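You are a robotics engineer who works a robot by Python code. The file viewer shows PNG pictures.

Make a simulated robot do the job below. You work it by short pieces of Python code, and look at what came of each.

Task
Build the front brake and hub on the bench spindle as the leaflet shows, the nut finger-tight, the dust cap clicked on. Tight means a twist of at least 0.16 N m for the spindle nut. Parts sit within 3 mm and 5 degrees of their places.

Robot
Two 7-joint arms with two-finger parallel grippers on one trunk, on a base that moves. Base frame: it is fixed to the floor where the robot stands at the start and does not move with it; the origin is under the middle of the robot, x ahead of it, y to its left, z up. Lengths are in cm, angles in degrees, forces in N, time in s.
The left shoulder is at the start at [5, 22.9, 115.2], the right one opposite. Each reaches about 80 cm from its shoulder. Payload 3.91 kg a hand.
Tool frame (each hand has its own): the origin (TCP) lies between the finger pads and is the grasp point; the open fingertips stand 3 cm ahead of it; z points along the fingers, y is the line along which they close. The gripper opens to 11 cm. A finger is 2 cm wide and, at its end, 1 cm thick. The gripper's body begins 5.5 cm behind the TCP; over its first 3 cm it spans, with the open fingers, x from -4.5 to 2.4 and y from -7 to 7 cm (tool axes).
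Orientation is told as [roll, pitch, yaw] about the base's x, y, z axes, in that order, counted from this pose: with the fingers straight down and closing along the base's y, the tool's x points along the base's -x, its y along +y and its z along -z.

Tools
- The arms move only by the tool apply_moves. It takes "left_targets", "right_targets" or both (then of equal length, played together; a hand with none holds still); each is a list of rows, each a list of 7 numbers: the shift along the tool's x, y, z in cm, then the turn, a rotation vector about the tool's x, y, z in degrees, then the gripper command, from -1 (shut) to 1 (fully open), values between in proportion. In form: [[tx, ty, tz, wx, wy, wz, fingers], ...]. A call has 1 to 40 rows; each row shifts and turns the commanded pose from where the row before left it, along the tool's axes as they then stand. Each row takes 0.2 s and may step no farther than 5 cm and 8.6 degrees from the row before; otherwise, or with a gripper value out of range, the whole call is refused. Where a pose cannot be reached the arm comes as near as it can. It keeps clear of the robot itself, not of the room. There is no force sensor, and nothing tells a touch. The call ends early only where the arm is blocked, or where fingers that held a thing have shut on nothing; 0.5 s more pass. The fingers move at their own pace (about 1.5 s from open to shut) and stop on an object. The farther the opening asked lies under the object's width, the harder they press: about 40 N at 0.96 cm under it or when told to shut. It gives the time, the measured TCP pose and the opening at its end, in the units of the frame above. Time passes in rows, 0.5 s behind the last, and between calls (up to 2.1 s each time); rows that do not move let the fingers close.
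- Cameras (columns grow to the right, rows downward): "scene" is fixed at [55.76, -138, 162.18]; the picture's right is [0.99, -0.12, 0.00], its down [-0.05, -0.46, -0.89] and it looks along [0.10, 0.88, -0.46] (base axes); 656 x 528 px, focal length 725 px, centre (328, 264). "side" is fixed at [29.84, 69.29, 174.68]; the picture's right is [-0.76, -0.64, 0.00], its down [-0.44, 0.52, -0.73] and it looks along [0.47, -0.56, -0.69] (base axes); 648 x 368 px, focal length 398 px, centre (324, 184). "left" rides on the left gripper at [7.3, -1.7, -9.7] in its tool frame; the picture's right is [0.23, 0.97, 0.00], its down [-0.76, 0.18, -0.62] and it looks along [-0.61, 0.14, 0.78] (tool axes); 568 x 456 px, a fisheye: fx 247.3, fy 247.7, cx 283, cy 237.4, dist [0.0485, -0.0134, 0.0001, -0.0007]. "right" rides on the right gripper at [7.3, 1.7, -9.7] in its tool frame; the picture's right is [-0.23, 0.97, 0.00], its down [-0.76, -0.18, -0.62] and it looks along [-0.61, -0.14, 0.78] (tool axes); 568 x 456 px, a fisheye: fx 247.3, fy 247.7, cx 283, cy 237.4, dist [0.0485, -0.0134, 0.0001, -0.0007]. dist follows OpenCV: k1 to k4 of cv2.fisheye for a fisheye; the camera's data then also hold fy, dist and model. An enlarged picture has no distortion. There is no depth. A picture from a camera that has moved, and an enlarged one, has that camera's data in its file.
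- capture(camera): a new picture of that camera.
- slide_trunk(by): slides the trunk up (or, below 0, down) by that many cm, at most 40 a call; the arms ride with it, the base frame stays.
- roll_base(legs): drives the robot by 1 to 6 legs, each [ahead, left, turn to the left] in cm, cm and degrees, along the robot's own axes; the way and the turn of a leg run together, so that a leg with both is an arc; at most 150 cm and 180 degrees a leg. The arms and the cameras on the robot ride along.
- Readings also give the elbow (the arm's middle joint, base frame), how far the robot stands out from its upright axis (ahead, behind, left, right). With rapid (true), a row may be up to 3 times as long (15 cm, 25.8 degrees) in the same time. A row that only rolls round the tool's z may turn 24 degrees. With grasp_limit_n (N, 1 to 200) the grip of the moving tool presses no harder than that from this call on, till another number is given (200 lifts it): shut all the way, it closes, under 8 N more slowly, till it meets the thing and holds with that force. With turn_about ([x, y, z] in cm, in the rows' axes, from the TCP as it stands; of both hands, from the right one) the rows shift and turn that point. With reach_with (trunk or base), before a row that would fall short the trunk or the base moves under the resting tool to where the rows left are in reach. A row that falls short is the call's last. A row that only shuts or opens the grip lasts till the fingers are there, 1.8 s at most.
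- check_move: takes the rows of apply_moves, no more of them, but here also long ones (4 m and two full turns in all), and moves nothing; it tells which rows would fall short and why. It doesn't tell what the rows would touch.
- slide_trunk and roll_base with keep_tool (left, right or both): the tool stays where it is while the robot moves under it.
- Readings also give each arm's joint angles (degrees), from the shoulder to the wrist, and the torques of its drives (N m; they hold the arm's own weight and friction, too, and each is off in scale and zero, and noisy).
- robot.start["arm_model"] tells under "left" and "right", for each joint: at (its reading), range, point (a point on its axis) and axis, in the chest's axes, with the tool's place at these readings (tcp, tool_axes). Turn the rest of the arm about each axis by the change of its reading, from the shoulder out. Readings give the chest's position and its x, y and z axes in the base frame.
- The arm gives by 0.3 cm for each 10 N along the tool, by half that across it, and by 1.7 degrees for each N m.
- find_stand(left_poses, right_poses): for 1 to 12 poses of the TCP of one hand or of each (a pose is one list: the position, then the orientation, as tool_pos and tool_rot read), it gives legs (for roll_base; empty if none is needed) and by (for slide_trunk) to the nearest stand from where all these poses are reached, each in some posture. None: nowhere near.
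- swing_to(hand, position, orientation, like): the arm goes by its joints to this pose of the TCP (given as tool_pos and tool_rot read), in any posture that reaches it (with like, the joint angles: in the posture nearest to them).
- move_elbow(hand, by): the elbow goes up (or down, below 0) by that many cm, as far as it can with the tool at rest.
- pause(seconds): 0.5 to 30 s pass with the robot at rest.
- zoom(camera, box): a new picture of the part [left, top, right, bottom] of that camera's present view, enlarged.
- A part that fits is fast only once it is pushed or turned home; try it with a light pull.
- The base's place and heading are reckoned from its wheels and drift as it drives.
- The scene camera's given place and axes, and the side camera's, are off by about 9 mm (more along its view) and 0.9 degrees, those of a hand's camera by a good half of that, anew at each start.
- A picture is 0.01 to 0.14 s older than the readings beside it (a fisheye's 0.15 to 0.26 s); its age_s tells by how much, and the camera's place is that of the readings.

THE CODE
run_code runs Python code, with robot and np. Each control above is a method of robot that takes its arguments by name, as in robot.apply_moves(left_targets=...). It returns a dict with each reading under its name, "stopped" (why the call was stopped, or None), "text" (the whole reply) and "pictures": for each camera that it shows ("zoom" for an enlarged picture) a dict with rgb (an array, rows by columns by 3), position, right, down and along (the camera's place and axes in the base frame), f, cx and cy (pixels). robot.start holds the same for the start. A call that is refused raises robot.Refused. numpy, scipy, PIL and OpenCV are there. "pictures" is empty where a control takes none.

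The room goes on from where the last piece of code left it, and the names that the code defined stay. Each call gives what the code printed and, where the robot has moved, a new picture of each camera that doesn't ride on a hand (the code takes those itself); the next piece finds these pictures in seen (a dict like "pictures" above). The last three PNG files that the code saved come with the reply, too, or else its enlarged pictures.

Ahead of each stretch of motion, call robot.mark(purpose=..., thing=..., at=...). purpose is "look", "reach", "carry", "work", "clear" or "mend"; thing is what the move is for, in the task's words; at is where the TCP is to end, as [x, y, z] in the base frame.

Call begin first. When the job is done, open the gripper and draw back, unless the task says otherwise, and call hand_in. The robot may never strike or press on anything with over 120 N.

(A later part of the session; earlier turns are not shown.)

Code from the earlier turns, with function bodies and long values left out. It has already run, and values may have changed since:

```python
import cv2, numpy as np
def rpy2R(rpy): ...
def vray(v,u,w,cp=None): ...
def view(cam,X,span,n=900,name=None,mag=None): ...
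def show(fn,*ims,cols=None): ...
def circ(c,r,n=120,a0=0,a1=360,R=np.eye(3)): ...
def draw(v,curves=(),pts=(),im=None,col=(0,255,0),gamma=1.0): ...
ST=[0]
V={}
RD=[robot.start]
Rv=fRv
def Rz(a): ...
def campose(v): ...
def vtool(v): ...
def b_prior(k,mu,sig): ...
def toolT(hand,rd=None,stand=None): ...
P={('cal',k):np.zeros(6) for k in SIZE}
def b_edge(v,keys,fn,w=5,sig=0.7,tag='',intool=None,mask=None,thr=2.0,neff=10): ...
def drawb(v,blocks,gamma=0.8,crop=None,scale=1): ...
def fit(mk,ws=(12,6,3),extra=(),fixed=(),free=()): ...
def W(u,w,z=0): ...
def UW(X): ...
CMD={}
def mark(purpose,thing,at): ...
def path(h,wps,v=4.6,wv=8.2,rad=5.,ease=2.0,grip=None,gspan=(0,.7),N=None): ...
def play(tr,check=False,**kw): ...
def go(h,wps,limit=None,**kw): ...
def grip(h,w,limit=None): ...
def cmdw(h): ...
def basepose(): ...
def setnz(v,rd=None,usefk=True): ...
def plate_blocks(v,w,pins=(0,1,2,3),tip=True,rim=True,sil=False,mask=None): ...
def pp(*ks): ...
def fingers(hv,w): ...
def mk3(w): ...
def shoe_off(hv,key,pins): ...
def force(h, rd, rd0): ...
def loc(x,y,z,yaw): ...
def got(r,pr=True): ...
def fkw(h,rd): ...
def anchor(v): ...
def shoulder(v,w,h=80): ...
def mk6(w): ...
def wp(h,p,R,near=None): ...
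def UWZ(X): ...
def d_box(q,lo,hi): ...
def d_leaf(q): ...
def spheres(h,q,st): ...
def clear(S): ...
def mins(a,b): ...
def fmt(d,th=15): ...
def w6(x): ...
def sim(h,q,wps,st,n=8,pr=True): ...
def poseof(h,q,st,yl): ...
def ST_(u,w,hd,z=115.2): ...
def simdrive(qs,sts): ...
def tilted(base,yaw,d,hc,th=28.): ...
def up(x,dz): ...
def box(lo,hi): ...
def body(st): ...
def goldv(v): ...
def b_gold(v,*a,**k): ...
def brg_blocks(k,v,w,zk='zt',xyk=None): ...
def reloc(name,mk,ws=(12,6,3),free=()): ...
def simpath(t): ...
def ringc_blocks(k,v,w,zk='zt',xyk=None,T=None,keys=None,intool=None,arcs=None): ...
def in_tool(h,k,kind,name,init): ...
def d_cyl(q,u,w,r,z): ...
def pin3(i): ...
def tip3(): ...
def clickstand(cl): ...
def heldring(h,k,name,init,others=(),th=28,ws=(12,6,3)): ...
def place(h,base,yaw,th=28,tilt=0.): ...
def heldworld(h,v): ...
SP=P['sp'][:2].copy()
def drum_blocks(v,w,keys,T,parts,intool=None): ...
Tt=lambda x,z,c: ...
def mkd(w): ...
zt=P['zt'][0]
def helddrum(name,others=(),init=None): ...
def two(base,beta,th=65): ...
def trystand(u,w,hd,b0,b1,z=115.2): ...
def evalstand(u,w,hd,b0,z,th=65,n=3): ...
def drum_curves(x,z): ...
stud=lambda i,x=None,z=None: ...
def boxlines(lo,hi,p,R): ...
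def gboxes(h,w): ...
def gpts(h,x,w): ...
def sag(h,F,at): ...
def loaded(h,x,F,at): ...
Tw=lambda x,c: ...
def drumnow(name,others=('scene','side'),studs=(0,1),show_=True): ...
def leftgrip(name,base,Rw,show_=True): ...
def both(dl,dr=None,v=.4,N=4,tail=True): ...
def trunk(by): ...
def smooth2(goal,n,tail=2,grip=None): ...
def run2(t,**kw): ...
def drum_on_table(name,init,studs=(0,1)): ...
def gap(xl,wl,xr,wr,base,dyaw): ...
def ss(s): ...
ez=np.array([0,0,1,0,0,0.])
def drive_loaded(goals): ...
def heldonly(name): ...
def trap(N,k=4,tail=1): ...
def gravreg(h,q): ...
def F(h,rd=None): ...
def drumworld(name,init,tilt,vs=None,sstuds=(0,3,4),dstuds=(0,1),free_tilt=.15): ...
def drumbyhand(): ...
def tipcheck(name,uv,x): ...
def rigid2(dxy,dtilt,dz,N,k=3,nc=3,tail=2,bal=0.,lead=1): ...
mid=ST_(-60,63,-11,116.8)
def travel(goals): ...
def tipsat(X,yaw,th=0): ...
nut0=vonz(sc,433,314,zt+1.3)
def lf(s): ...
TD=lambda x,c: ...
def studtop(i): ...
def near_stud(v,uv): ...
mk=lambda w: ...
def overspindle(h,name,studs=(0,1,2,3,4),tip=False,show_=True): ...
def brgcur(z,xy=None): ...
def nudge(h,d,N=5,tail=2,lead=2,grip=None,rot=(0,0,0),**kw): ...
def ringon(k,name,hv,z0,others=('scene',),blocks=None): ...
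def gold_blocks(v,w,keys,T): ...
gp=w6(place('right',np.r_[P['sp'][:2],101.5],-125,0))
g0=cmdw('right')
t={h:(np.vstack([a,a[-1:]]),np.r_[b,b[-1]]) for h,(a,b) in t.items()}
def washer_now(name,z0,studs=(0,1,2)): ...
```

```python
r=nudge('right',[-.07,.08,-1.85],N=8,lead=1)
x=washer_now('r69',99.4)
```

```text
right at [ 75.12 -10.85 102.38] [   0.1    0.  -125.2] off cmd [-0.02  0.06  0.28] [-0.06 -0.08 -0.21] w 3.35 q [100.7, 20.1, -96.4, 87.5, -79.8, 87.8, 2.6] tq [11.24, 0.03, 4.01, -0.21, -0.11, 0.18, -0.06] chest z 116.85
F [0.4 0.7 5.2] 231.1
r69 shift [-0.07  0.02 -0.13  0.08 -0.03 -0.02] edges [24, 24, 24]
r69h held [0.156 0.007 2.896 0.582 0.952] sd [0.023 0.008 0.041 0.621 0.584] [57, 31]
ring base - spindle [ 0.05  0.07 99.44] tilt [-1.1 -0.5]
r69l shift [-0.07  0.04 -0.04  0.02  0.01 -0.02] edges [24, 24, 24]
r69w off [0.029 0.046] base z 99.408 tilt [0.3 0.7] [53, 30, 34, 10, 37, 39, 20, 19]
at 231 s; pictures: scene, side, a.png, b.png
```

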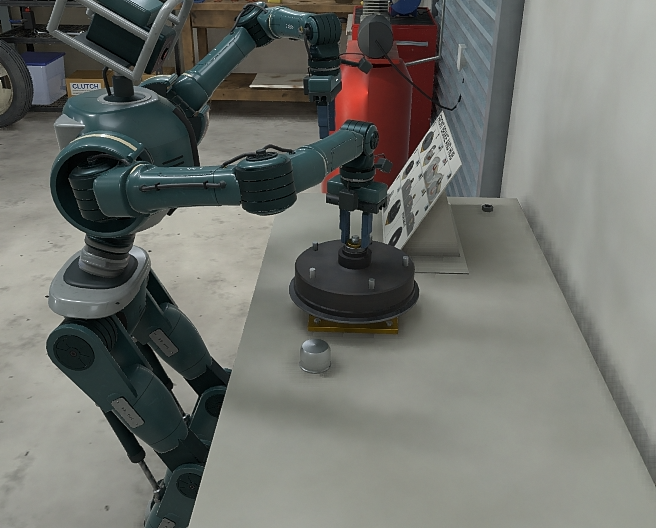

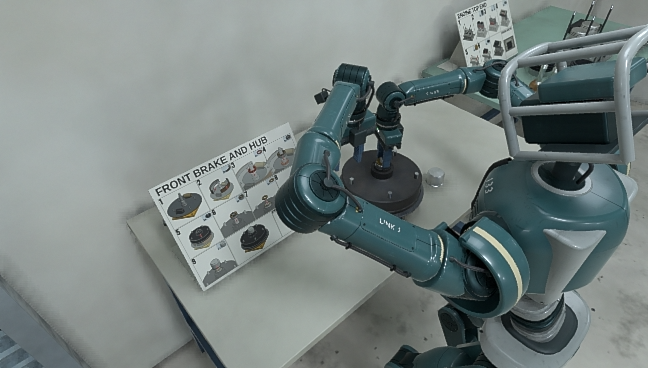

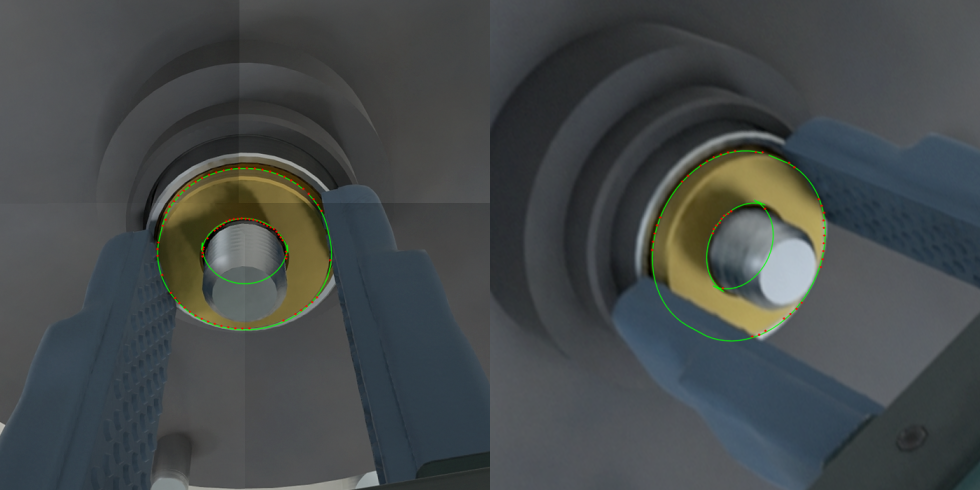

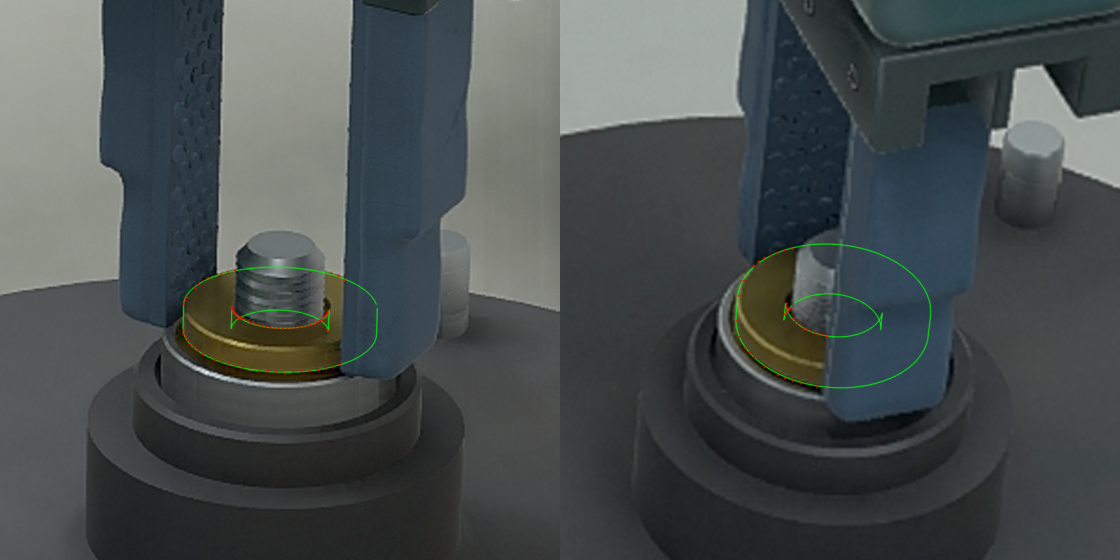

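```python
trR=w6(loc(41,-24,109,-125));X0=cmdw('right')
mark('clear','washer',trR[:3])
r=play({'right':(np.array([X0+ez*.3]),np.array([5.0]))})
go('right',[up(X0,5.5),trR],rad=3,grip=7.6)
l,bll=overspindle('left','l70',(0,1,2,3,4));l2=view('left',np.r_[P['sp'][:2],99.6],9,700,name='l70b')
wb=lambda v,w,keys,T:ringc_blocks('washer',v,w,T=T,keys=keys)
x,vs,bl=ringon('washer','w70',[l2],99.33,('scene','side'),wb)
cc=brgcur(97.82)[:1]+[circ([*x[:2],99.32],1.74),circ([*x[:2],99.77],1.74)]
show('a.png',*[draw(v,cc,[]) for v in vs[1:]])
qL=RD[-1]['left_joint angles']
for u,w,hd in[(-22,97,-90),(-26,97,-90),(-29,96,-90),(-26,98,-82),(-30,96,-97),(-26,101,-88)]:
    st=ST_(u,w,hd,116.9);print(u,w,hd)
    g=[*nut0[:2],zt+3.2,91];tr=[*(np.r_[st[:2],0]+Rz(st[2])@[41,17,118]),st[2]+170,0,3]
    q=sim('left',qL,[tr,[*W(35.5,59,118),91],up(g,8),g],st)
    simdrive({h:RD[-1][h+'_joint angles'] for h in CMD},[mid,st])
```

```text
right at [ 75.23 -10.93 102.28] [   0.1   -0.1 -124.9] off cmd [ 0.09 -0.03 -0.12] [-0.14 -0.02  0.09] w 5.05 q [100.5, 20.0, -96.4, 87.3, -80.0, 87.8, 2.2] tq [14.08, -0.54, 6.11, -0.36, -0.08, 0.1, -0.02] chest z 116.84
10 rows: every row is in reach
right at [ 65.13 -28.69 109.08] [  -0.1   -0.2 -134. ] off cmd [ 0.03 -0.14  0.08] [-0.07  0.21  0.29] w 7.56 q [109.6, 56.1, -92.9, 111.2, -74.7, 98.5, 0.7] tq [10.49, -2.15, 5.91, -1.1, 0.01, 0.17, -0.06] chest z 116.83
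l70 shift [-0.03  0.04 -0.02 -0.01 -0.04 -0.  ] edges [24, 24, 24, 24, 24]
w70 off [-0.04   0.044] base z 99.426 tilt [-0.1  0.4] [40, 32, 47, 38, 40, 33]
-22 97 -90
   left q [ 144.   75. -120.   71.  -85.  115.    3.] err 0.2 marg 0 elbow [ 30.  86. 124.] {'wall': 4.6, 'door': 9.6, 'leaf': 4.9}
   left q [ 119.   78. -132.   75.  -81.   79.    4.] err 0.0 marg 3 elbow [ 31.  84. 120.] {'wall': 4.1, 'door': 8.6, 'leaf': 4.9, 'table': 8.7}
   left q [ 107.   74. -135.   71.  -75.   65.    2.] err 0.0 marg 12 elbow [ 30.  82. 118.] {'wall': 4.1, 'door': 10.6, 'leaf': 4.7, 'table': 0.7}
   leg [ -2.  55. -79.] {'tleg': 4.8}
-26 97 -90
   left q [ 142.   73. -120.   61.  -88.  114.   -6.] err 0.1 marg 0 elbow [ 26.  85. 125.] {'wall': 4.6, 'door': 12.6, 'leaf': 5.0}
   left q [ 115.   76. -130.   65.  -78.   79.   -5.] err 0.0 marg 4 elbow [ 27.  83. 120.] {'wall': 4.1, 'door': 12.3, 'leaf': 4.9, 'table': 8.7}
   left q [ 102.   72. -132.   61.  -71.   66.   -7.] err 0.0 marg 15 elbow [ 26.  81. 118.] {'wall': 4.1, 'door': 14.2, 'leaf': 4.7, 'table': 0.7}
   leg [ -5.  52. -79.] {'tleg': 5.4}
-29 96 -90
   left q [ 143.   72. -122.   54.  -90.  114.  -13.] err 0.3 marg 0 elbow [ 23.  84. 125.] {'wall': 4.6, 'leaf': 4.9}
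   left q [ 114.   76. -131.   58.  -76.   79.  -11.] err 0.0 marg 5 elbow [ 24.  82. 120.] {'wall': 4.1, 'leaf': 4.9, 'table': 8.7}
   left q [ 100.   72. -132.   54.  -67.   66.  -14.] err 0.0 marg 15 elbow [ 23.  80. 118.] {'wall': 4.1, 'leaf': 4.7, 'table': 0.7}
   leg [ -6.  49. -79.] {'tleg': 5.3}
-26 98 -82
   left q [ 130.   58. -119.   50.  -78.  107.   -9.] err 0.0 marg 8 elbow [ 24.  85. 128.] {'wall': 4.6, 'door': 12.1, 'leaf': 4.9}
   left q [ 103.   59. -122.   53.  -72.   78.   -8.] err 0.0 marg 11 elbow [ 25.  83. 120.] {'wall': 4.1, 'door': 13.3, 'leaf': 4.9, 'table': 8.7}
   left q [  92.   56. -121.   48.  -68.   69.  -10.] err 0.0 marg 25 elbow [ 25.  81. 116.] {'wall': 4.1, 'leaf': 4.7, 'table': 0.7}
   leg [ -2.  52. -71.] {'tleg': 6.4}
-30 96 -97
   left q [ 169.   80. -141.   55.  -99.  115.  -17.] err 4.7 marg 0 elbow [ 22.  82. 123.] {'wall': 4.3, 'leaf': 5.8}
   left q [ 139.   88. -147.   59.  -85.   84.  -13.] err 0.6 marg 0 elbow [ 23.  82. 117.] {'wall': 4.1, 'leaf': 4.9, 'table': 8.7}
   left q [ 115.   83. -147.   55.  -68.   66.  -17.] err 0.0 marg 0 elbow [ 22.  79. 118.] {'wall': 4.1, 'leaf': 4.7, 'table': 0.7}
   leg [-10.  48. -86.] {'tleg': 5.6}
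-26 101 -88
   left q [ 132.   61. -120.   47.  -81.  109.  -10.] err 0.0 marg 6 elbow [ 24.  85. 127.] {'wall': 4.6, 'door': 12.3, 'leaf': 5.0}
   left q [ 104.   63. -123.   50.  -72.   79.   -9.] err 0.0 marg 10 elbow [ 25.  83. 120.] {'wall': 4.1, 'door': 13.8, 'leaf': 4.9, 'table': 8.7}
   left q [  91.   60. -122.   45.  -66.   69.  -12.] err 0.0 marg 24 elbow [ 24.  81. 116.] {'wall': 4.1, 'leaf': 4.7, 'table': 0.7}
   leg [ -7.  55. -77.] {'tleg': 9.3}
at 234 s; pictures: scene, side, a.png
```

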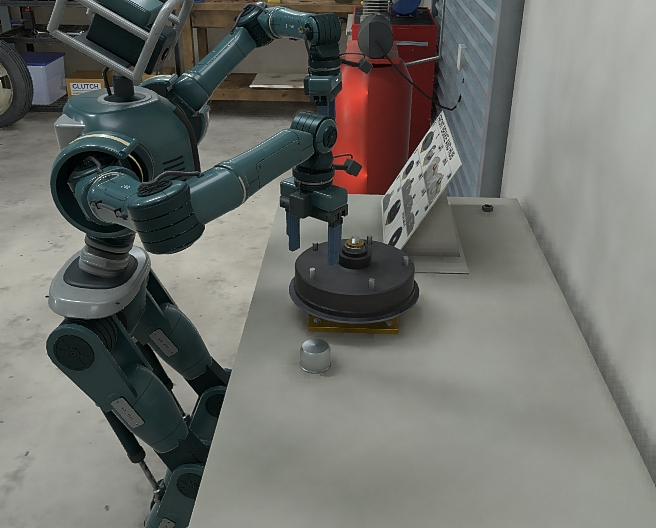

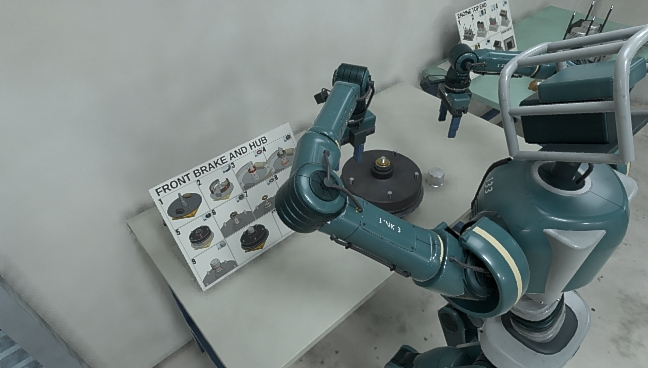

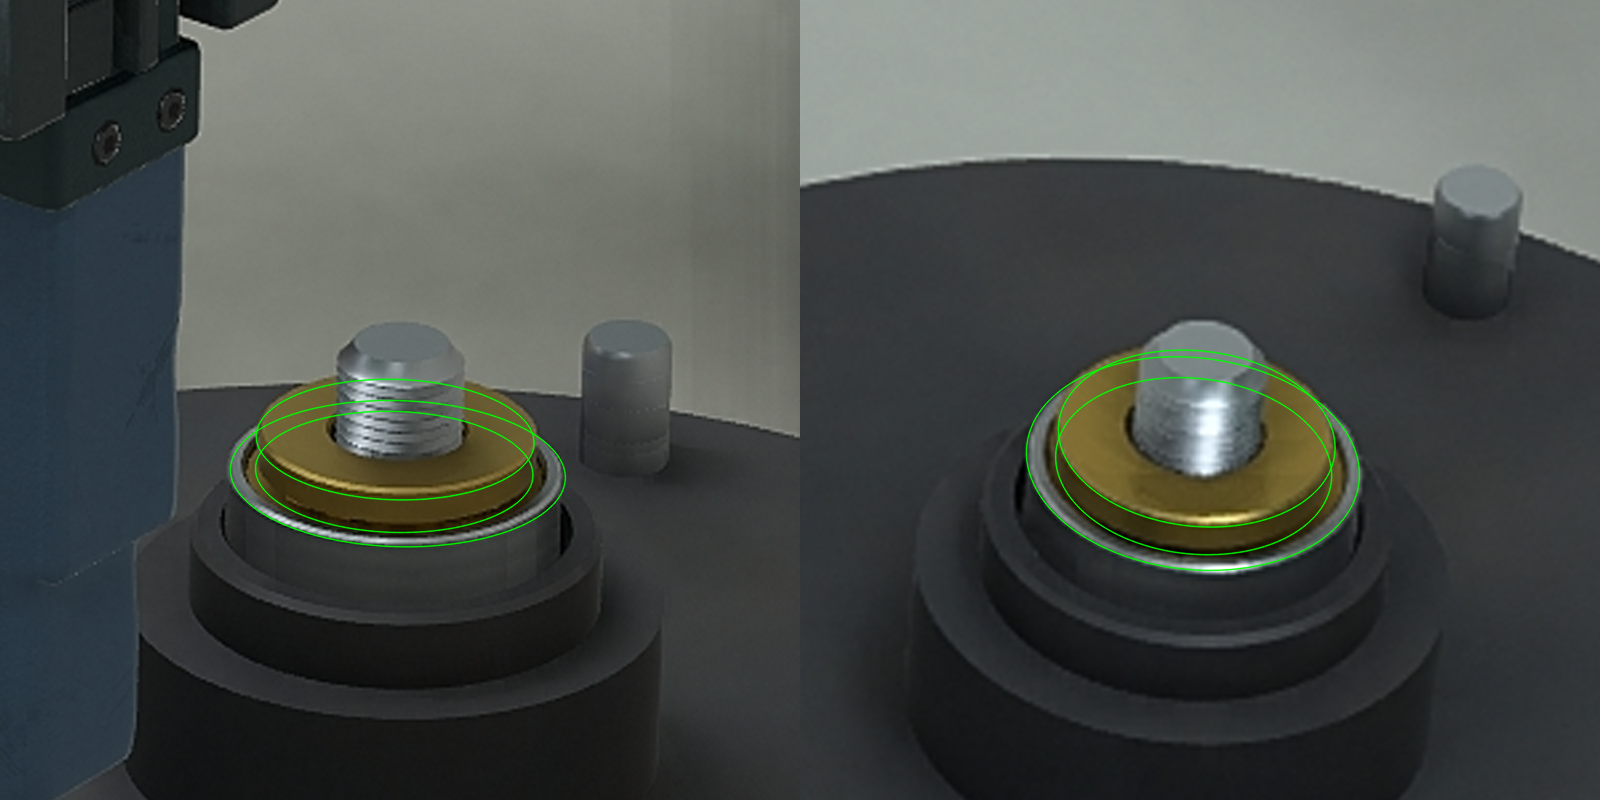

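```python
stN=ST_(-22,97.5,-81,116.9);qs={h:RD[-1][h+'_joint angles'] for h in CMD}
simdrive(qs,[np.r_[basepose(),116.9],mid,stN])
mark('reach','spindle nut',[*nut0[:2],zt+3.2])
r=travel([mid,stN])
pl=toolT('left')[0];pr=toolT('right')[0]
vs=[view('scene',pl,24,700,name='sc71'),view('scene',pr,24,700,name='sc71r'),view('side',pl,24,700,name='sd71')]
vl=view('left',pl-[0,0,20],50,500,name='l71');setnz(vl);vr=view('right',pr-[0,0,20],50,500,name='r71');setnz(vr)
fl=fingers(vl,RD[-1]['left_grip_width'])
show('a.png',draw(vs[0],fl,[]),draw(vs[1],fingers(vr,RD[-1]['right_grip_width']),[]));show('b.png',draw(vs[2],fl,[]))
```

```text
leg [-18.  56. -11.] {'table': 18.8, 'spindle': 11.5, 'plate': 11.3, 'tleg': 9.5, 'cap': 18.2}
   leg [  2.  55. -70.] {'wall': 18.8, 'door': 18.1, 'leaf': 16.2, 'tleg': 5.2}
legs [[-17.8  56.3 -10.5]
 [  1.7  54.6 -70. ]]
base [ 67.579  89.312 -90.104] [-22.825  97.793] -81.26628059431235 244.5 [ 84.425  48.299 118.01   80.12    0.151   3.022] [  43.462   48.326  109.095 -214.933   -0.093   -0.014]
at 244 s; pictures: scene, side, a.png, b.png
```

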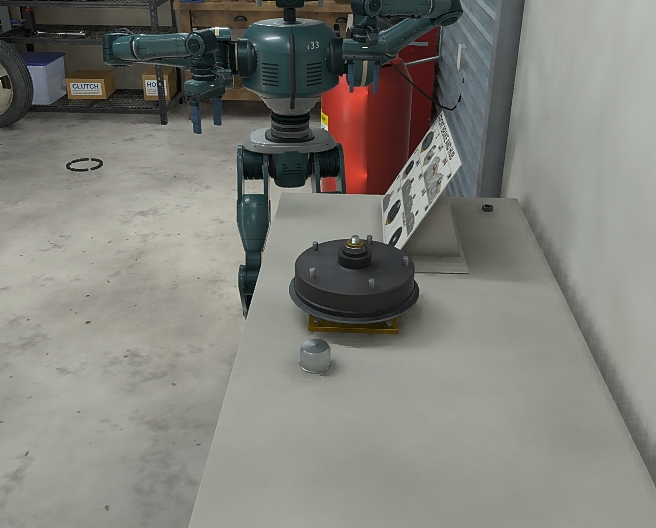

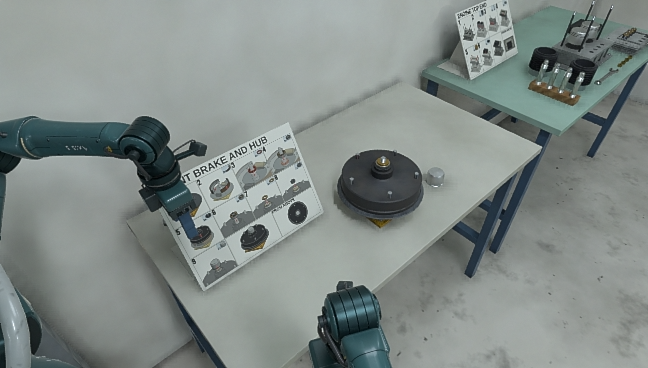

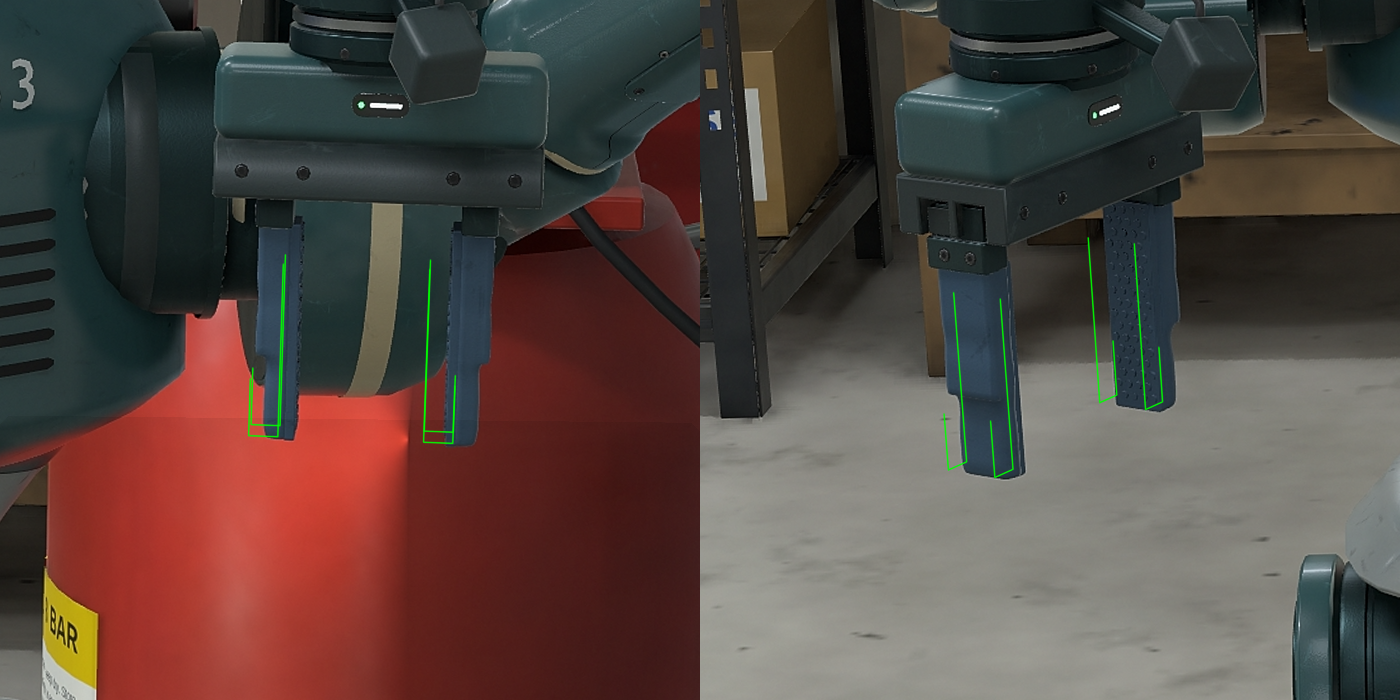

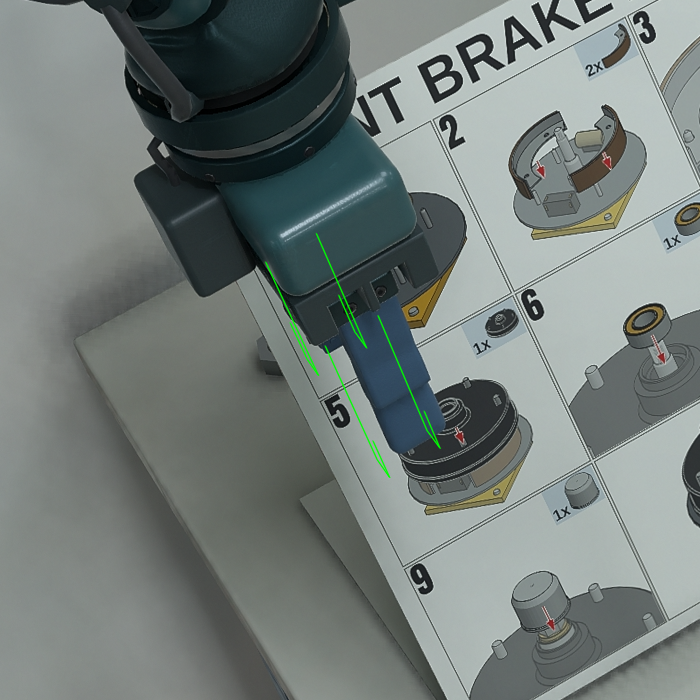

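```python
P[('st',ST[0])][:2]+=[.55,-.7]
P['nutdim']=np.array([1.62,.83,1.3]);P['nut']=np.r_[nut0[:2],zt,1.,0,0]
def hexpts(d,z): return np.array([Rz(30+60*i)@[d[0],0,z] for i in range(7)])
def nut_blocks(v,w,key,T=TD,intool=None,bottom=True,hole=True,Tw=None,skip=()):
    x=P[key];d=P['nutdim'];Tw=Tw or T;c=np.ravel(campose(v)[0]) if 0 else vray(v,0,0)[0];bl=[]
    s=np.linspace(.12,.88,9)[:,None]
    for i in range(6):
        if i in skip: continue
        seg=lambda d,z,i=i:hexpts(d,z)[i]*(1-s)+hexpts(d,z)[i+1]*s
        bl.append(b_edge(v,[key,'nutdim'],lambda x,d,seg=seg:T(x,seg(d,d[2])),w,intool=intool,neff=4))
        m=Tw(x,seg(d,0)).mean(0);nrm=m-Tw(x,np.zeros((1,3)))[0]
        if bottom and nrm@(c-m)/np.linalg.norm(nrm)/np.linalg.norm(c-m)>.2: bl.append(b_edge(v,[key,'nutdim'],lambda x,d,seg=seg:T(x,seg(d,0)),w,intool=intool,neff=4))
    if hole: bl.append(b_edge(v,[key,'nutdim'],lambda x,d:T(x,circ([0,0,d[2]],d[1],37)),w,intool=intool))
    return bl
def nut_curves(x):
    d=P['nutdim'];return [TD(x,hexpts(d,0)),TD(x,hexpts(d,d[2])),TD(x,circ([0,0,d[2]],d[1]))]
print(vray(vl,0,0))
sn=view('scene',nut0,7,700,name='sc71n')
bl,sd_=fit(lambda w:nut_blocks(sn,w,'nut'),ws=(14,8,4),fixed=[q for q in P if q not in('nut','nutdim')],extra=[b_prior('nut',P['nut'].copy(),[1,1,.001,10,.01,.01])])
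print(P['nut'],P['nutdim']);show('a.png',drawb(sn,bl))
gn=w6([*P['nut'][:2],zt+3.15,P['nut'][3]+90])
t={'left':path('left',[[*W(35.5,58,119.5),gn[3]],up(gn,12),up(gn,3)],rad=5)}
simpath(t);print(play(t,check=True))
```

```text
(array([ 85.752,  40.156, 128.476]), array([ 0.531, -0.327, -0.782]))
[119.262  38.478  84.048   4.556   0.     -0.   ] [1.564 0.822 1.198]
left 18 rows q [ 101.   60. -124.   64.  -74.   70.    4.] err 0.00 marg 7 {'wall': 4.1, 'door': 10.0, 'leaf': 5.1, 'table': 3.7}
arms apart 23.8
18 rows: every row is in reach
True
at 244 s; pictures: scene, side, a.png
```

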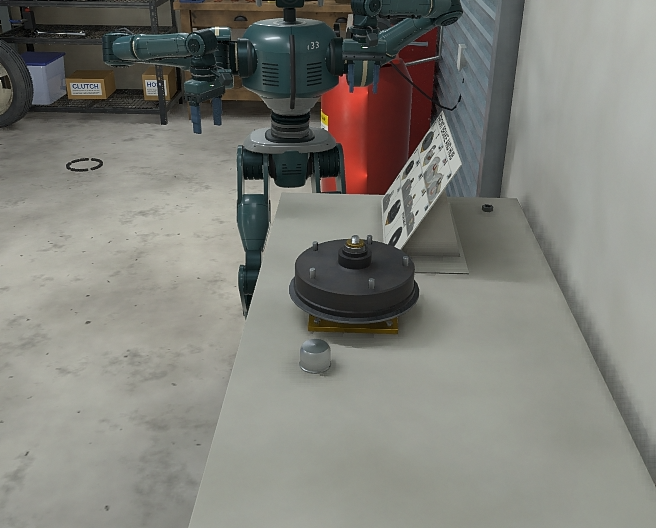

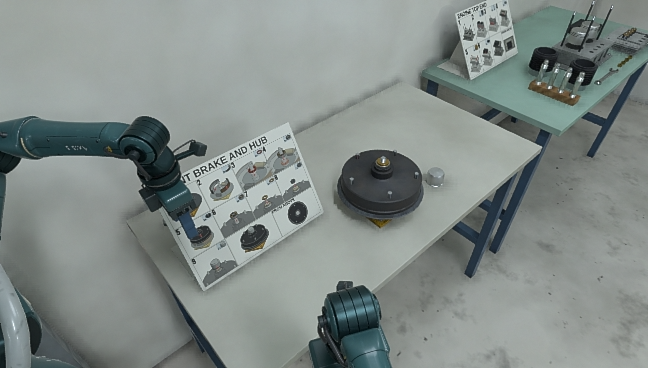

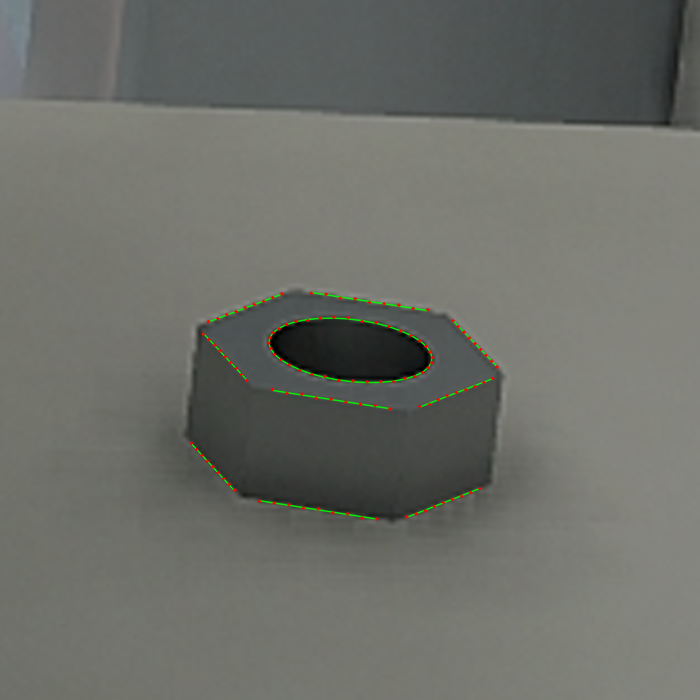

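```python
r=play(t)
v=view('left',[*P['nut'][:2],zt+1],12,900,name='l72');setnz(v);sc=view('scene',[*P['nut'][:2],zt+3],14,900,name='sc72')
cur=nut_curves(P['nut'])
show('a.png',draw(v,cur+fingers(v,RD[-1]['left_grip_width']),[]),draw(sc,cur+fingers(v,RD[-1]['left_grip_width']),[]))
```

```text
left at [119.31  38.41  90.02] [-0.1  0.2 94.5] off cmd [ 0.05 -0.07 -0.18] [-0.19 -0.12 -0.07] w 4.99 q [100.2, 60.7, -123.5, 64.5, -74.2, 70.2, 4.1] tq [13.52, -2.37, 5.03, -0.66, 0.0, 0.1, -0.02] chest z 116.77
at 248 s; pictures: scene, side, a.png
```

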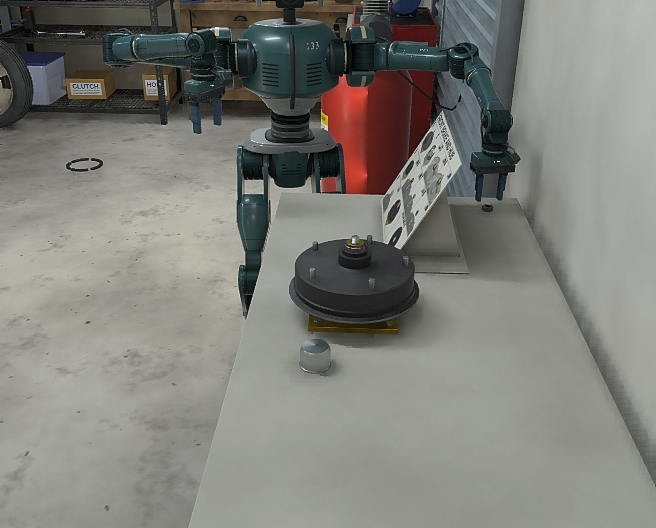

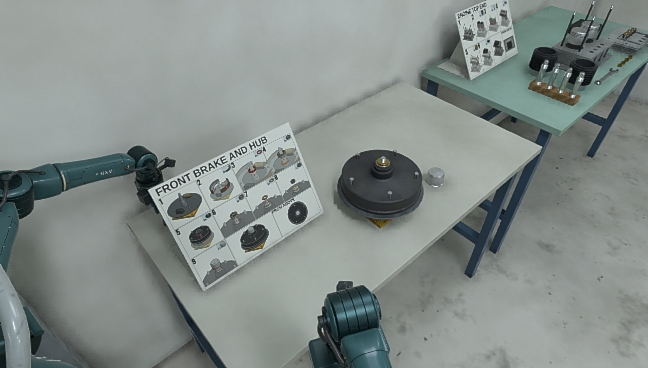

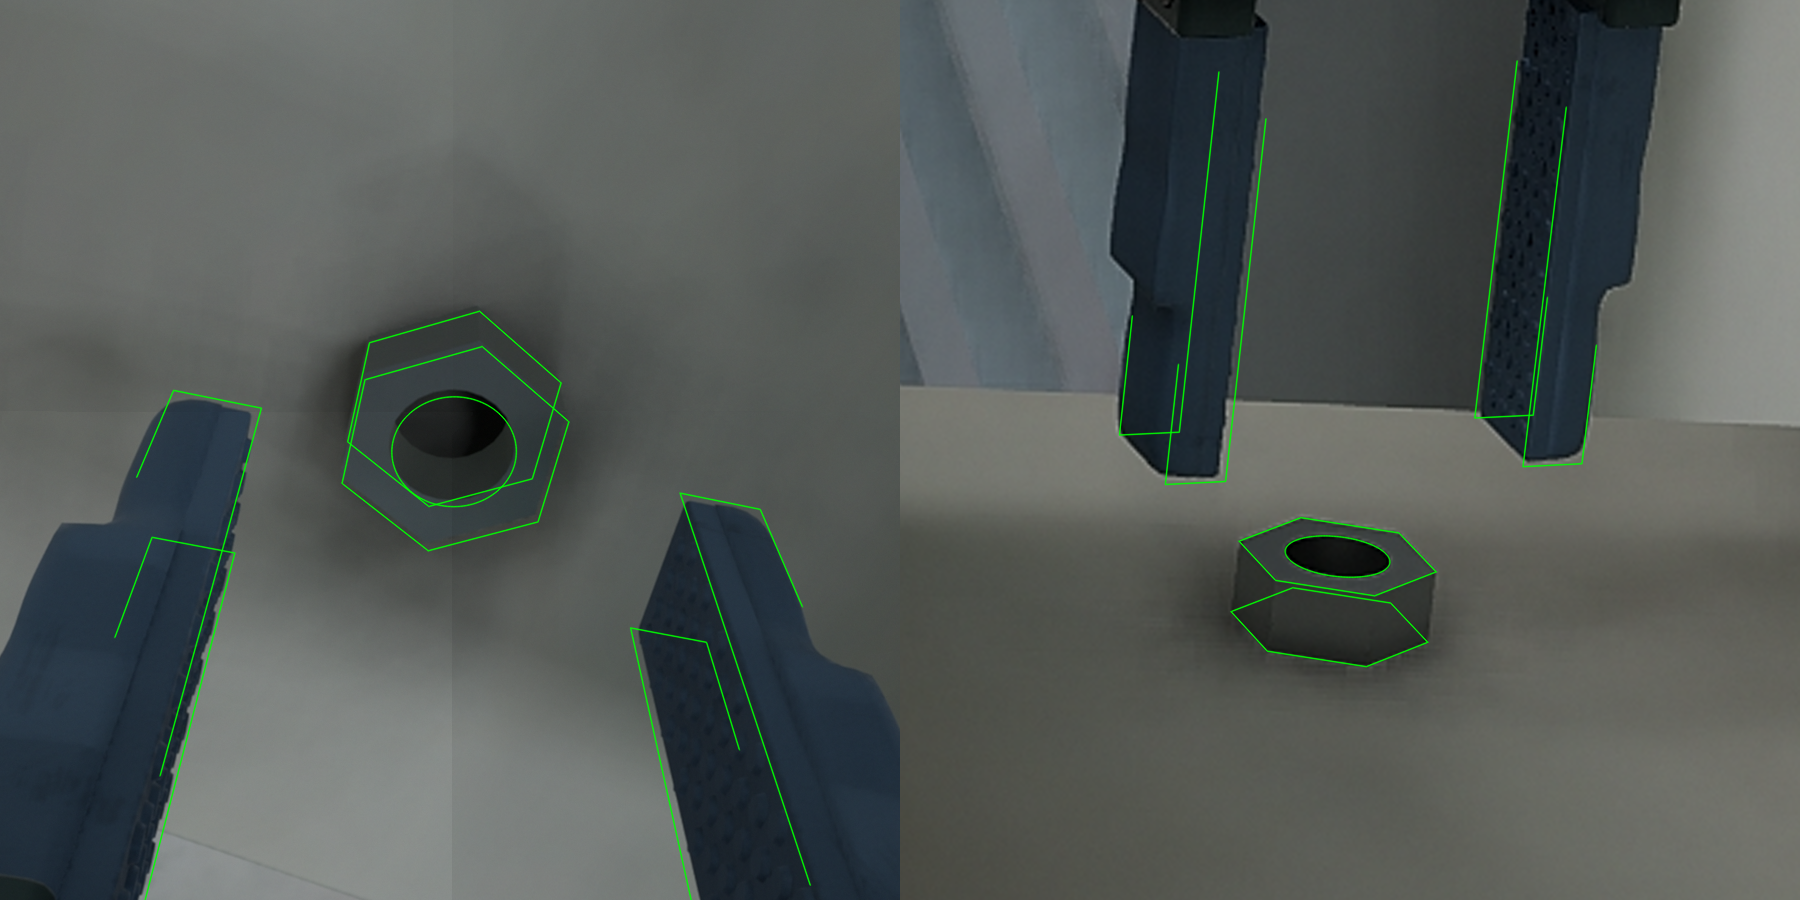

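```python
P['nut2']=P['nut'].copy()
bl,sd_=fit(lambda w:nut_blocks(v,w,'nut2'),ws=(12,6,3),fixed=[q for q in P if q not in('nut2',)],extra=[b_prior('nut2',P['nut'].copy(),[1,1,.001,10,.01,.01])])
print(P['nut2'],vtool(v)[0],cmdw('left'))
gn=w6([*P['nut2'][:2],zt+3.2,P['nut2'][3]+90])
assert np.linalg.norm(P['nut2'][:2]-P['nut'][:2])<.3
go('left',[gn],v=1.1,grip=4.0)
grip('left',0,30)
def heldnut(name,init=None,others=(),ws=(12,6,3)):
    p,R=toolT('left');a=view('left',p+R@[0,0,2.5],8,800,name=name);setnz(a);key=('held',name)
    x0=np.array([0,0,3.2,0,0,0.]) if init is None else init.copy();P[key]=x0.copy()
    Rl=rpy2R([0,0,0]).T@Rz(90);T=lambda x,c:x[:3]+c@(Rl@Rv([-x[5],x[4],0])@Rz(x[3])).T
    def Tw(x,c): p,R=vtool(a);return p+T(x,c)@R.T
    bl,sd=fit(lambda w:nut_blocks(a,w,key,T,a,Tw=Tw,skip=(2,5)),ws=ws,fixed=[q for q in P if q!=key],extra=[b_prior(key,x0,[.5,.5,.5,3,1.5,1.5])])
    print(name,'nut in tool',P[key],[int(q[3]['ok'].sum()) for q in bl]);return a,bl,key,Tw
a,bl,key,Tw=heldnut('l73');show('a.png',drawb(a,bl,gamma=.6))
```

```text
[119.323  38.394  84.048   5.548   0.      0.001] [119.274  38.47   90.063] [119.262  38.478  90.198  94.556   0.      0.   ]
7 rows: every row is in reach
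left at [119.34  38.42  87.25] [ 0.   0.  95.3] off cmd [0.02 0.02 0.  ] [ 0.    0.   -0.26] w 3.9 q [95.8, 59.4, -123.1, 62.3, -73.3, 66.8, 4.0] tq [13.93, -1.57, 4.57, -0.57, -0.01, 0.18, 0.02] chest z 116.77
left at [119.34  38.42  87.26] [ 0.1  0.1 95.7] off cmd [0.02 0.02 0.01] [-0.11  0.09  0.14] w 2.61 q [95.8, 59.4, -123.1, 62.3, -73.3, 66.8, 4.4] tq [13.33, -1.9, 4.73, -0.88, 0.02, 0.11, 0.04] chest z 116.77
l73 nut in tool [-0.067 -0.011  3.172 -0.053 -0.089  0.093] [4, 3, 4, 2, 9, 9, 37]
at 251 s; pictures: scene, side, a.png
```

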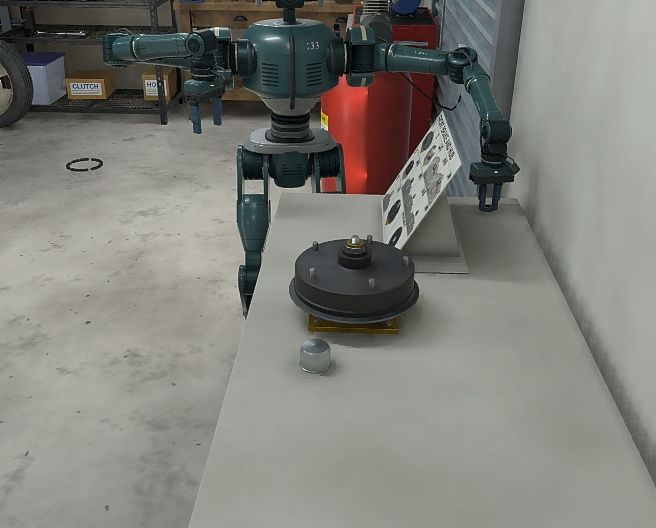

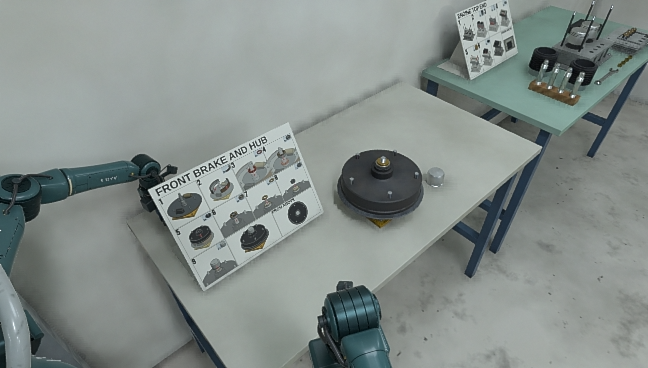

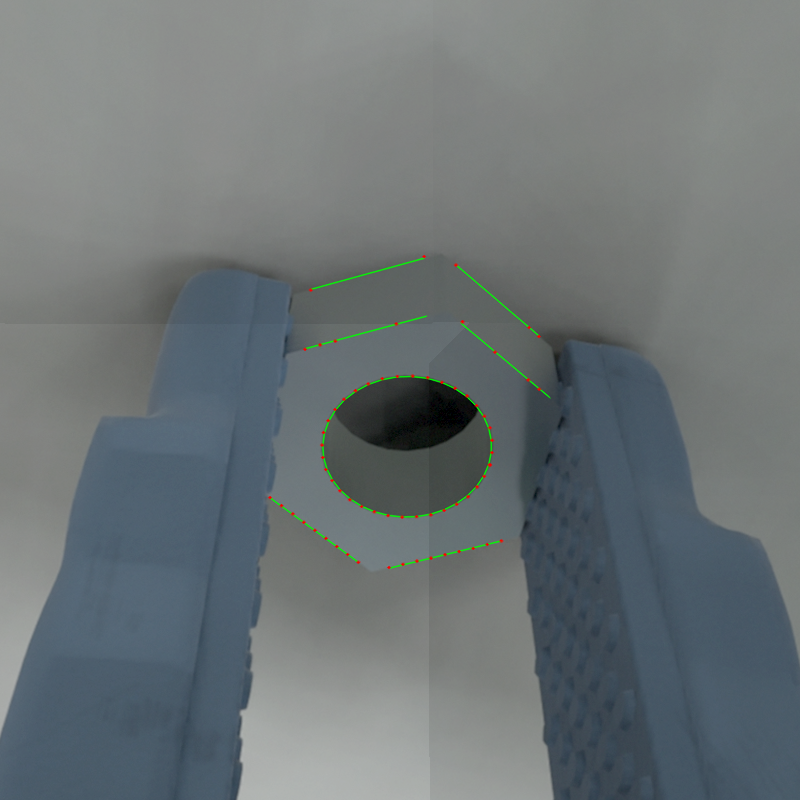

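```python
g=cmdw('left');trL=w6(loc(43,13,118,240))
t={'left':path('left',[up(g,12),[*W(35.5,58,119.5),g[3]],trL],rad=5)}
simpath(t);assert play(t,check=True)
mark('carry','spindle nut',[*SP[:2],104.2])
r=play(t)
qs={h:RD[-1][h+'_joint angles'] for h in CMD};stF=ST_(-47,4.5,0,116.8)
simdrive(qs,[np.r_[basepose(),116.8],mid,stF])
assert RD[-1]['left_grip_width']>2.5
r=travel([mid,stF])
cur=drum_curves([*P['sp'][:2],-7.88],89.62)
vl=view('left',W(0,0,96),40,1000,name='l74');setnz(vl);vr=view('right',W(0,-3,96),44,1000,name='r74');setnz(vr)
show('a.png',draw(vl,cur,[]),draw(vr,cur,[]))
```

```text
left 20 rows q [ 135.   31. -113.   95.  -53.   90.  117.] err 0.00 marg 7 {'wall': 4.0, 'door': 10.2, 'leaf': 5.2, 'table': 2.0}
arms apart 23.4
20 rows: every row is in reach
left at [ 81.09  45.62 118.15] [ -0.2   0.  150. ] off cmd [ 0.09 -0.03  0.15] [ 0.17 -0.1   0.1 ] w 2.62 q [136.2, 30.0, -114.7, 94.8, -51.1, 89.3, 115.8] tq [12.69, -1.35, 4.91, -2.6, -0.04, 0.1, 0.02] chest z 116.77
   leg [ -2. -54.  70.] {'tleg': 5.0}
   leg [ 19. -57.  11.] {'table': 17.2, 'spindle': 11.0, 'plate': 11.3, 'tleg': 9.4, 'cap': 18.2}
legs [[ -1.6 -54.3  70.3]
 [ 18.6 -57.1  11. ]]
base [ 23.676  -0.293 -12.591] [-52.44    2.506] -3.7526584008889525 265.9 [ 68.461   2.929 117.94  227.38   -0.126  -0.063] [  58.517  -32.658  108.932 -137.251   -0.117   -0.116]
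at 266 s; pictures: scene, side, a.png
```

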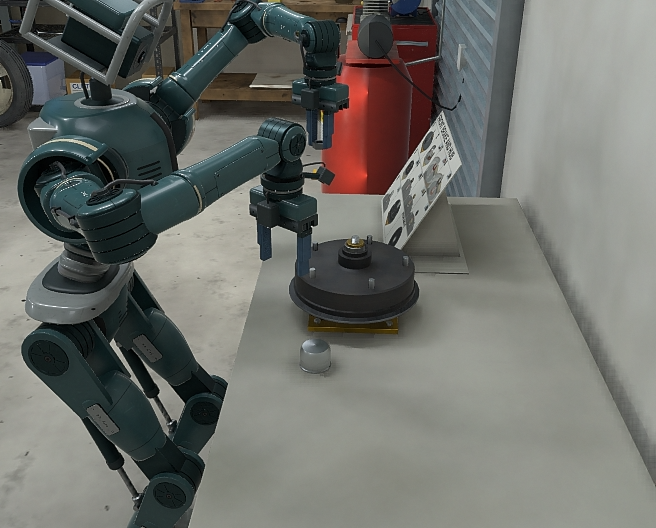

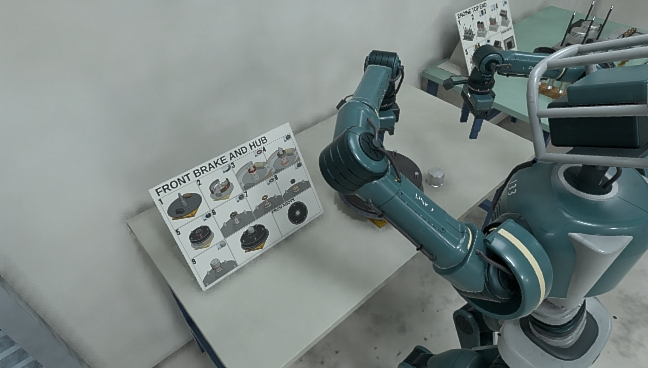

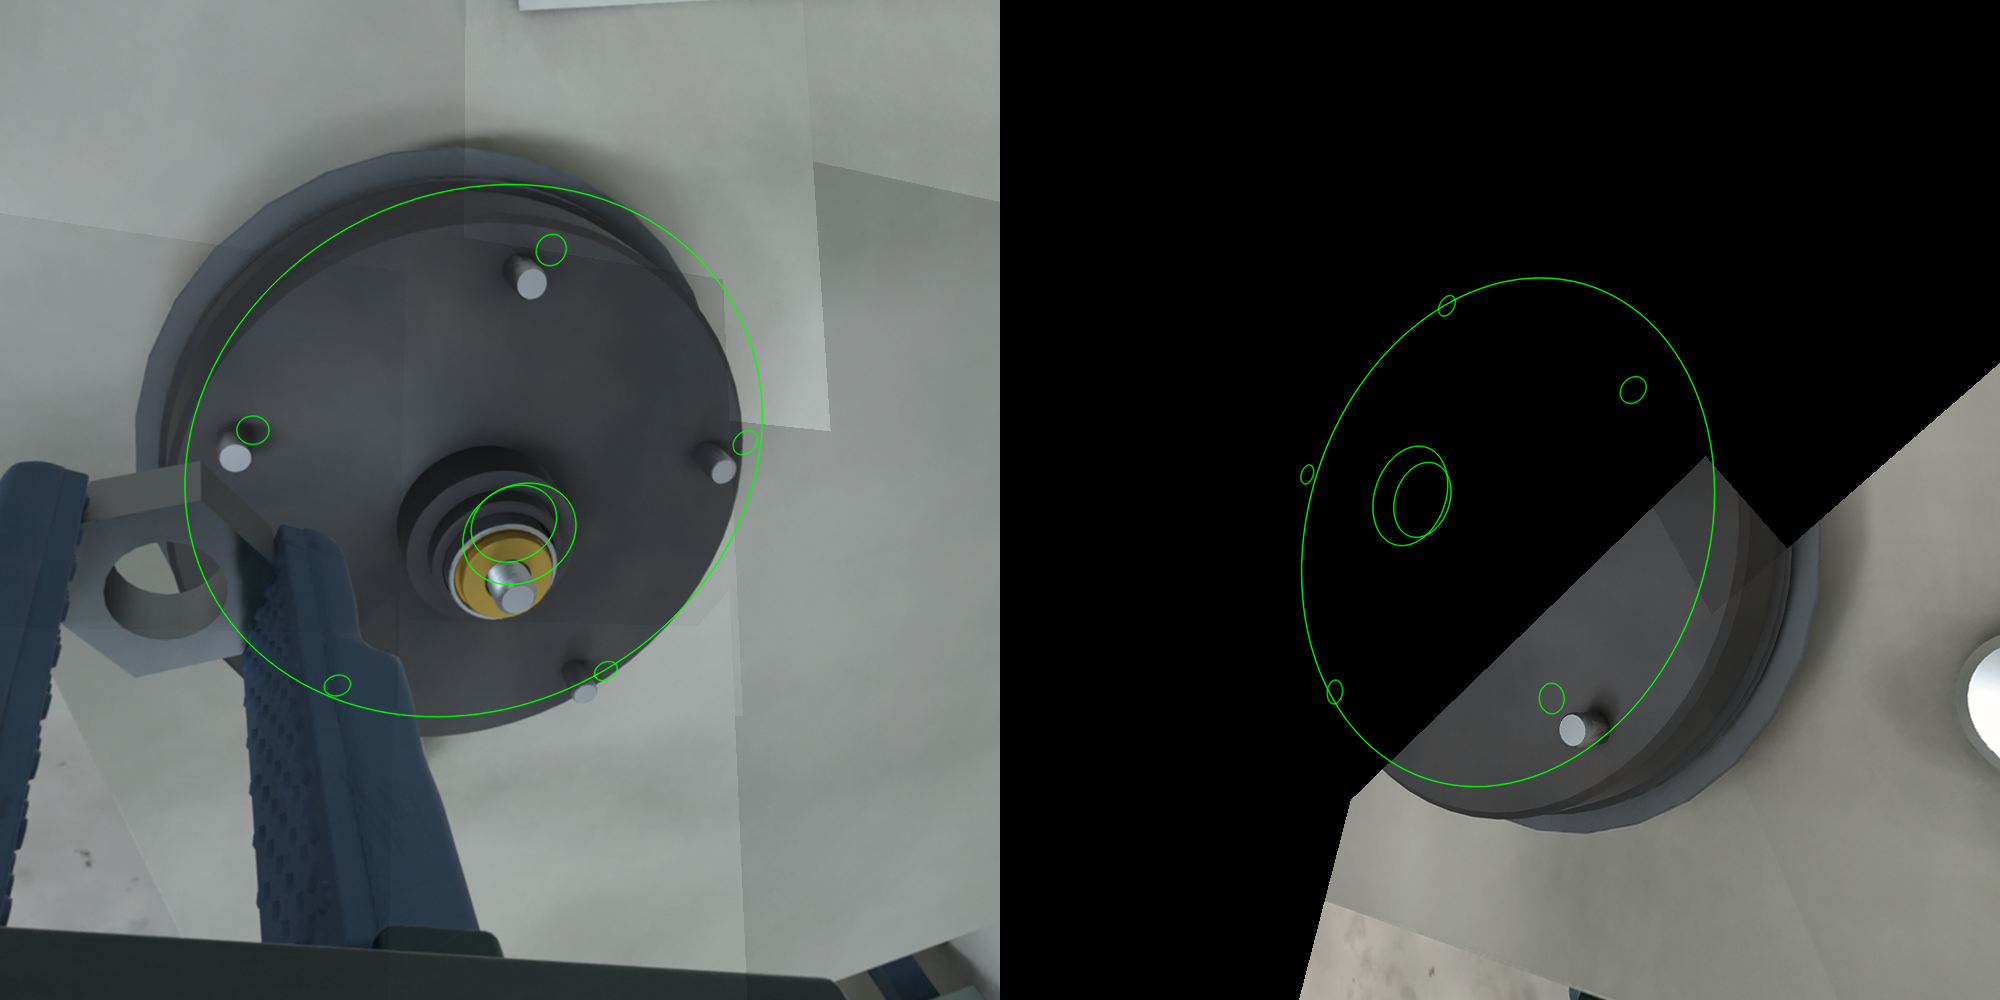

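```python
cl=[(vl,uv) for uv in[(531,284),(235,457),(585,693),(724,470)]]+[(vr,uv) for uv in[(572,730)]]
ids=[near_stud(v,np.array(uv)) for v,uv in cl];print(ids)
print(clickstand([(v,studtop(i),uv) for (v,uv),i in zip(cl,ids)]))
mk=lambda w:drum_blocks(vl,w,['drumS'],TD,ids[:4])+drum_blocks(vr,w,['drumS'],TD,ids[4:])+plate_blocks(vl,w,(),True,False)
reloc('st11',mk,(8,4,3));print(basepose(),UW(basepose()[:2]))
a,bl,key,Tw=heldnut('l74h',P[('held','l73')])
hn=P[key]
def nutpose(z,yaw,xy=None):
    xy=P['sp'][:2] if xy is None else xy;return w6([*(np.r_[xy,z]-rpy2R([0,0,yaw])@hn[:3]),yaw])
g1=nutpose(101.6,268)
t={'left':path('left',[up(g1,4),g1],rad=3.5)};simpath(t);print(play(t,check=True))
X=np.vstack([t['left'][0]]+[nutpose(101.0,y)[None] for y in np.arange(268,-60,-20.)])
t2={'left':(X,np.zeros(len(X)))};simpath(t2);print(play(t2,check=True))
cp=np.array([65.22,-29.65]);ccur=lambda c,z:[circ([*c,z],2.97),circ([*c,z+.3],2.83),circ([*c,z+3.3],2.83),circ([*c,z+4.0],2.4),circ([*c,z+4.25],.1)]
vs=[view(c,[*cp,zt+2],10,700,name=c+'74c') for c in('scene','side','right')]
show('a.png',*[draw(v,ccur(cp,zt),[]) for v in vs[:2]]);show('b.png',draw(vs[2],ccur(cp,zt),[]),drawb(a,bl,gamma=.6))
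```

```text
[1, 2, 4, 0, 3]
[2.859 1.15  2.687]
None
stand [2.856 1.169 2.742] edges [24, 24, 24, 24, 24, 28]
[ 24.619  -0.137 -11.836] [-51.532   2.805]
l74h nut in tool [-0.055 -0.011  3.171 -0.202  0.081 -0.081] [4, 9, 9, 9, 9, 9, 37]
left 10 rows q [ 119.    2. -124.   69.  -50.   74.  152.] err 0.00 marg 20 {'spindle': 2.5, 'plate': 7.0}
arms apart 11.4
10 rows: every row is in reach
True
left 27 rows q [ 101.    8.  -95.   70.  -79.   91. -159.] err 0.00 marg 13 {'spindle': 2.1, 'plate': 6.4}
arms apart 5.9
27 rows: every row is in reach
True
at 266 s; pictures: scene, side, a.png, b.png
```

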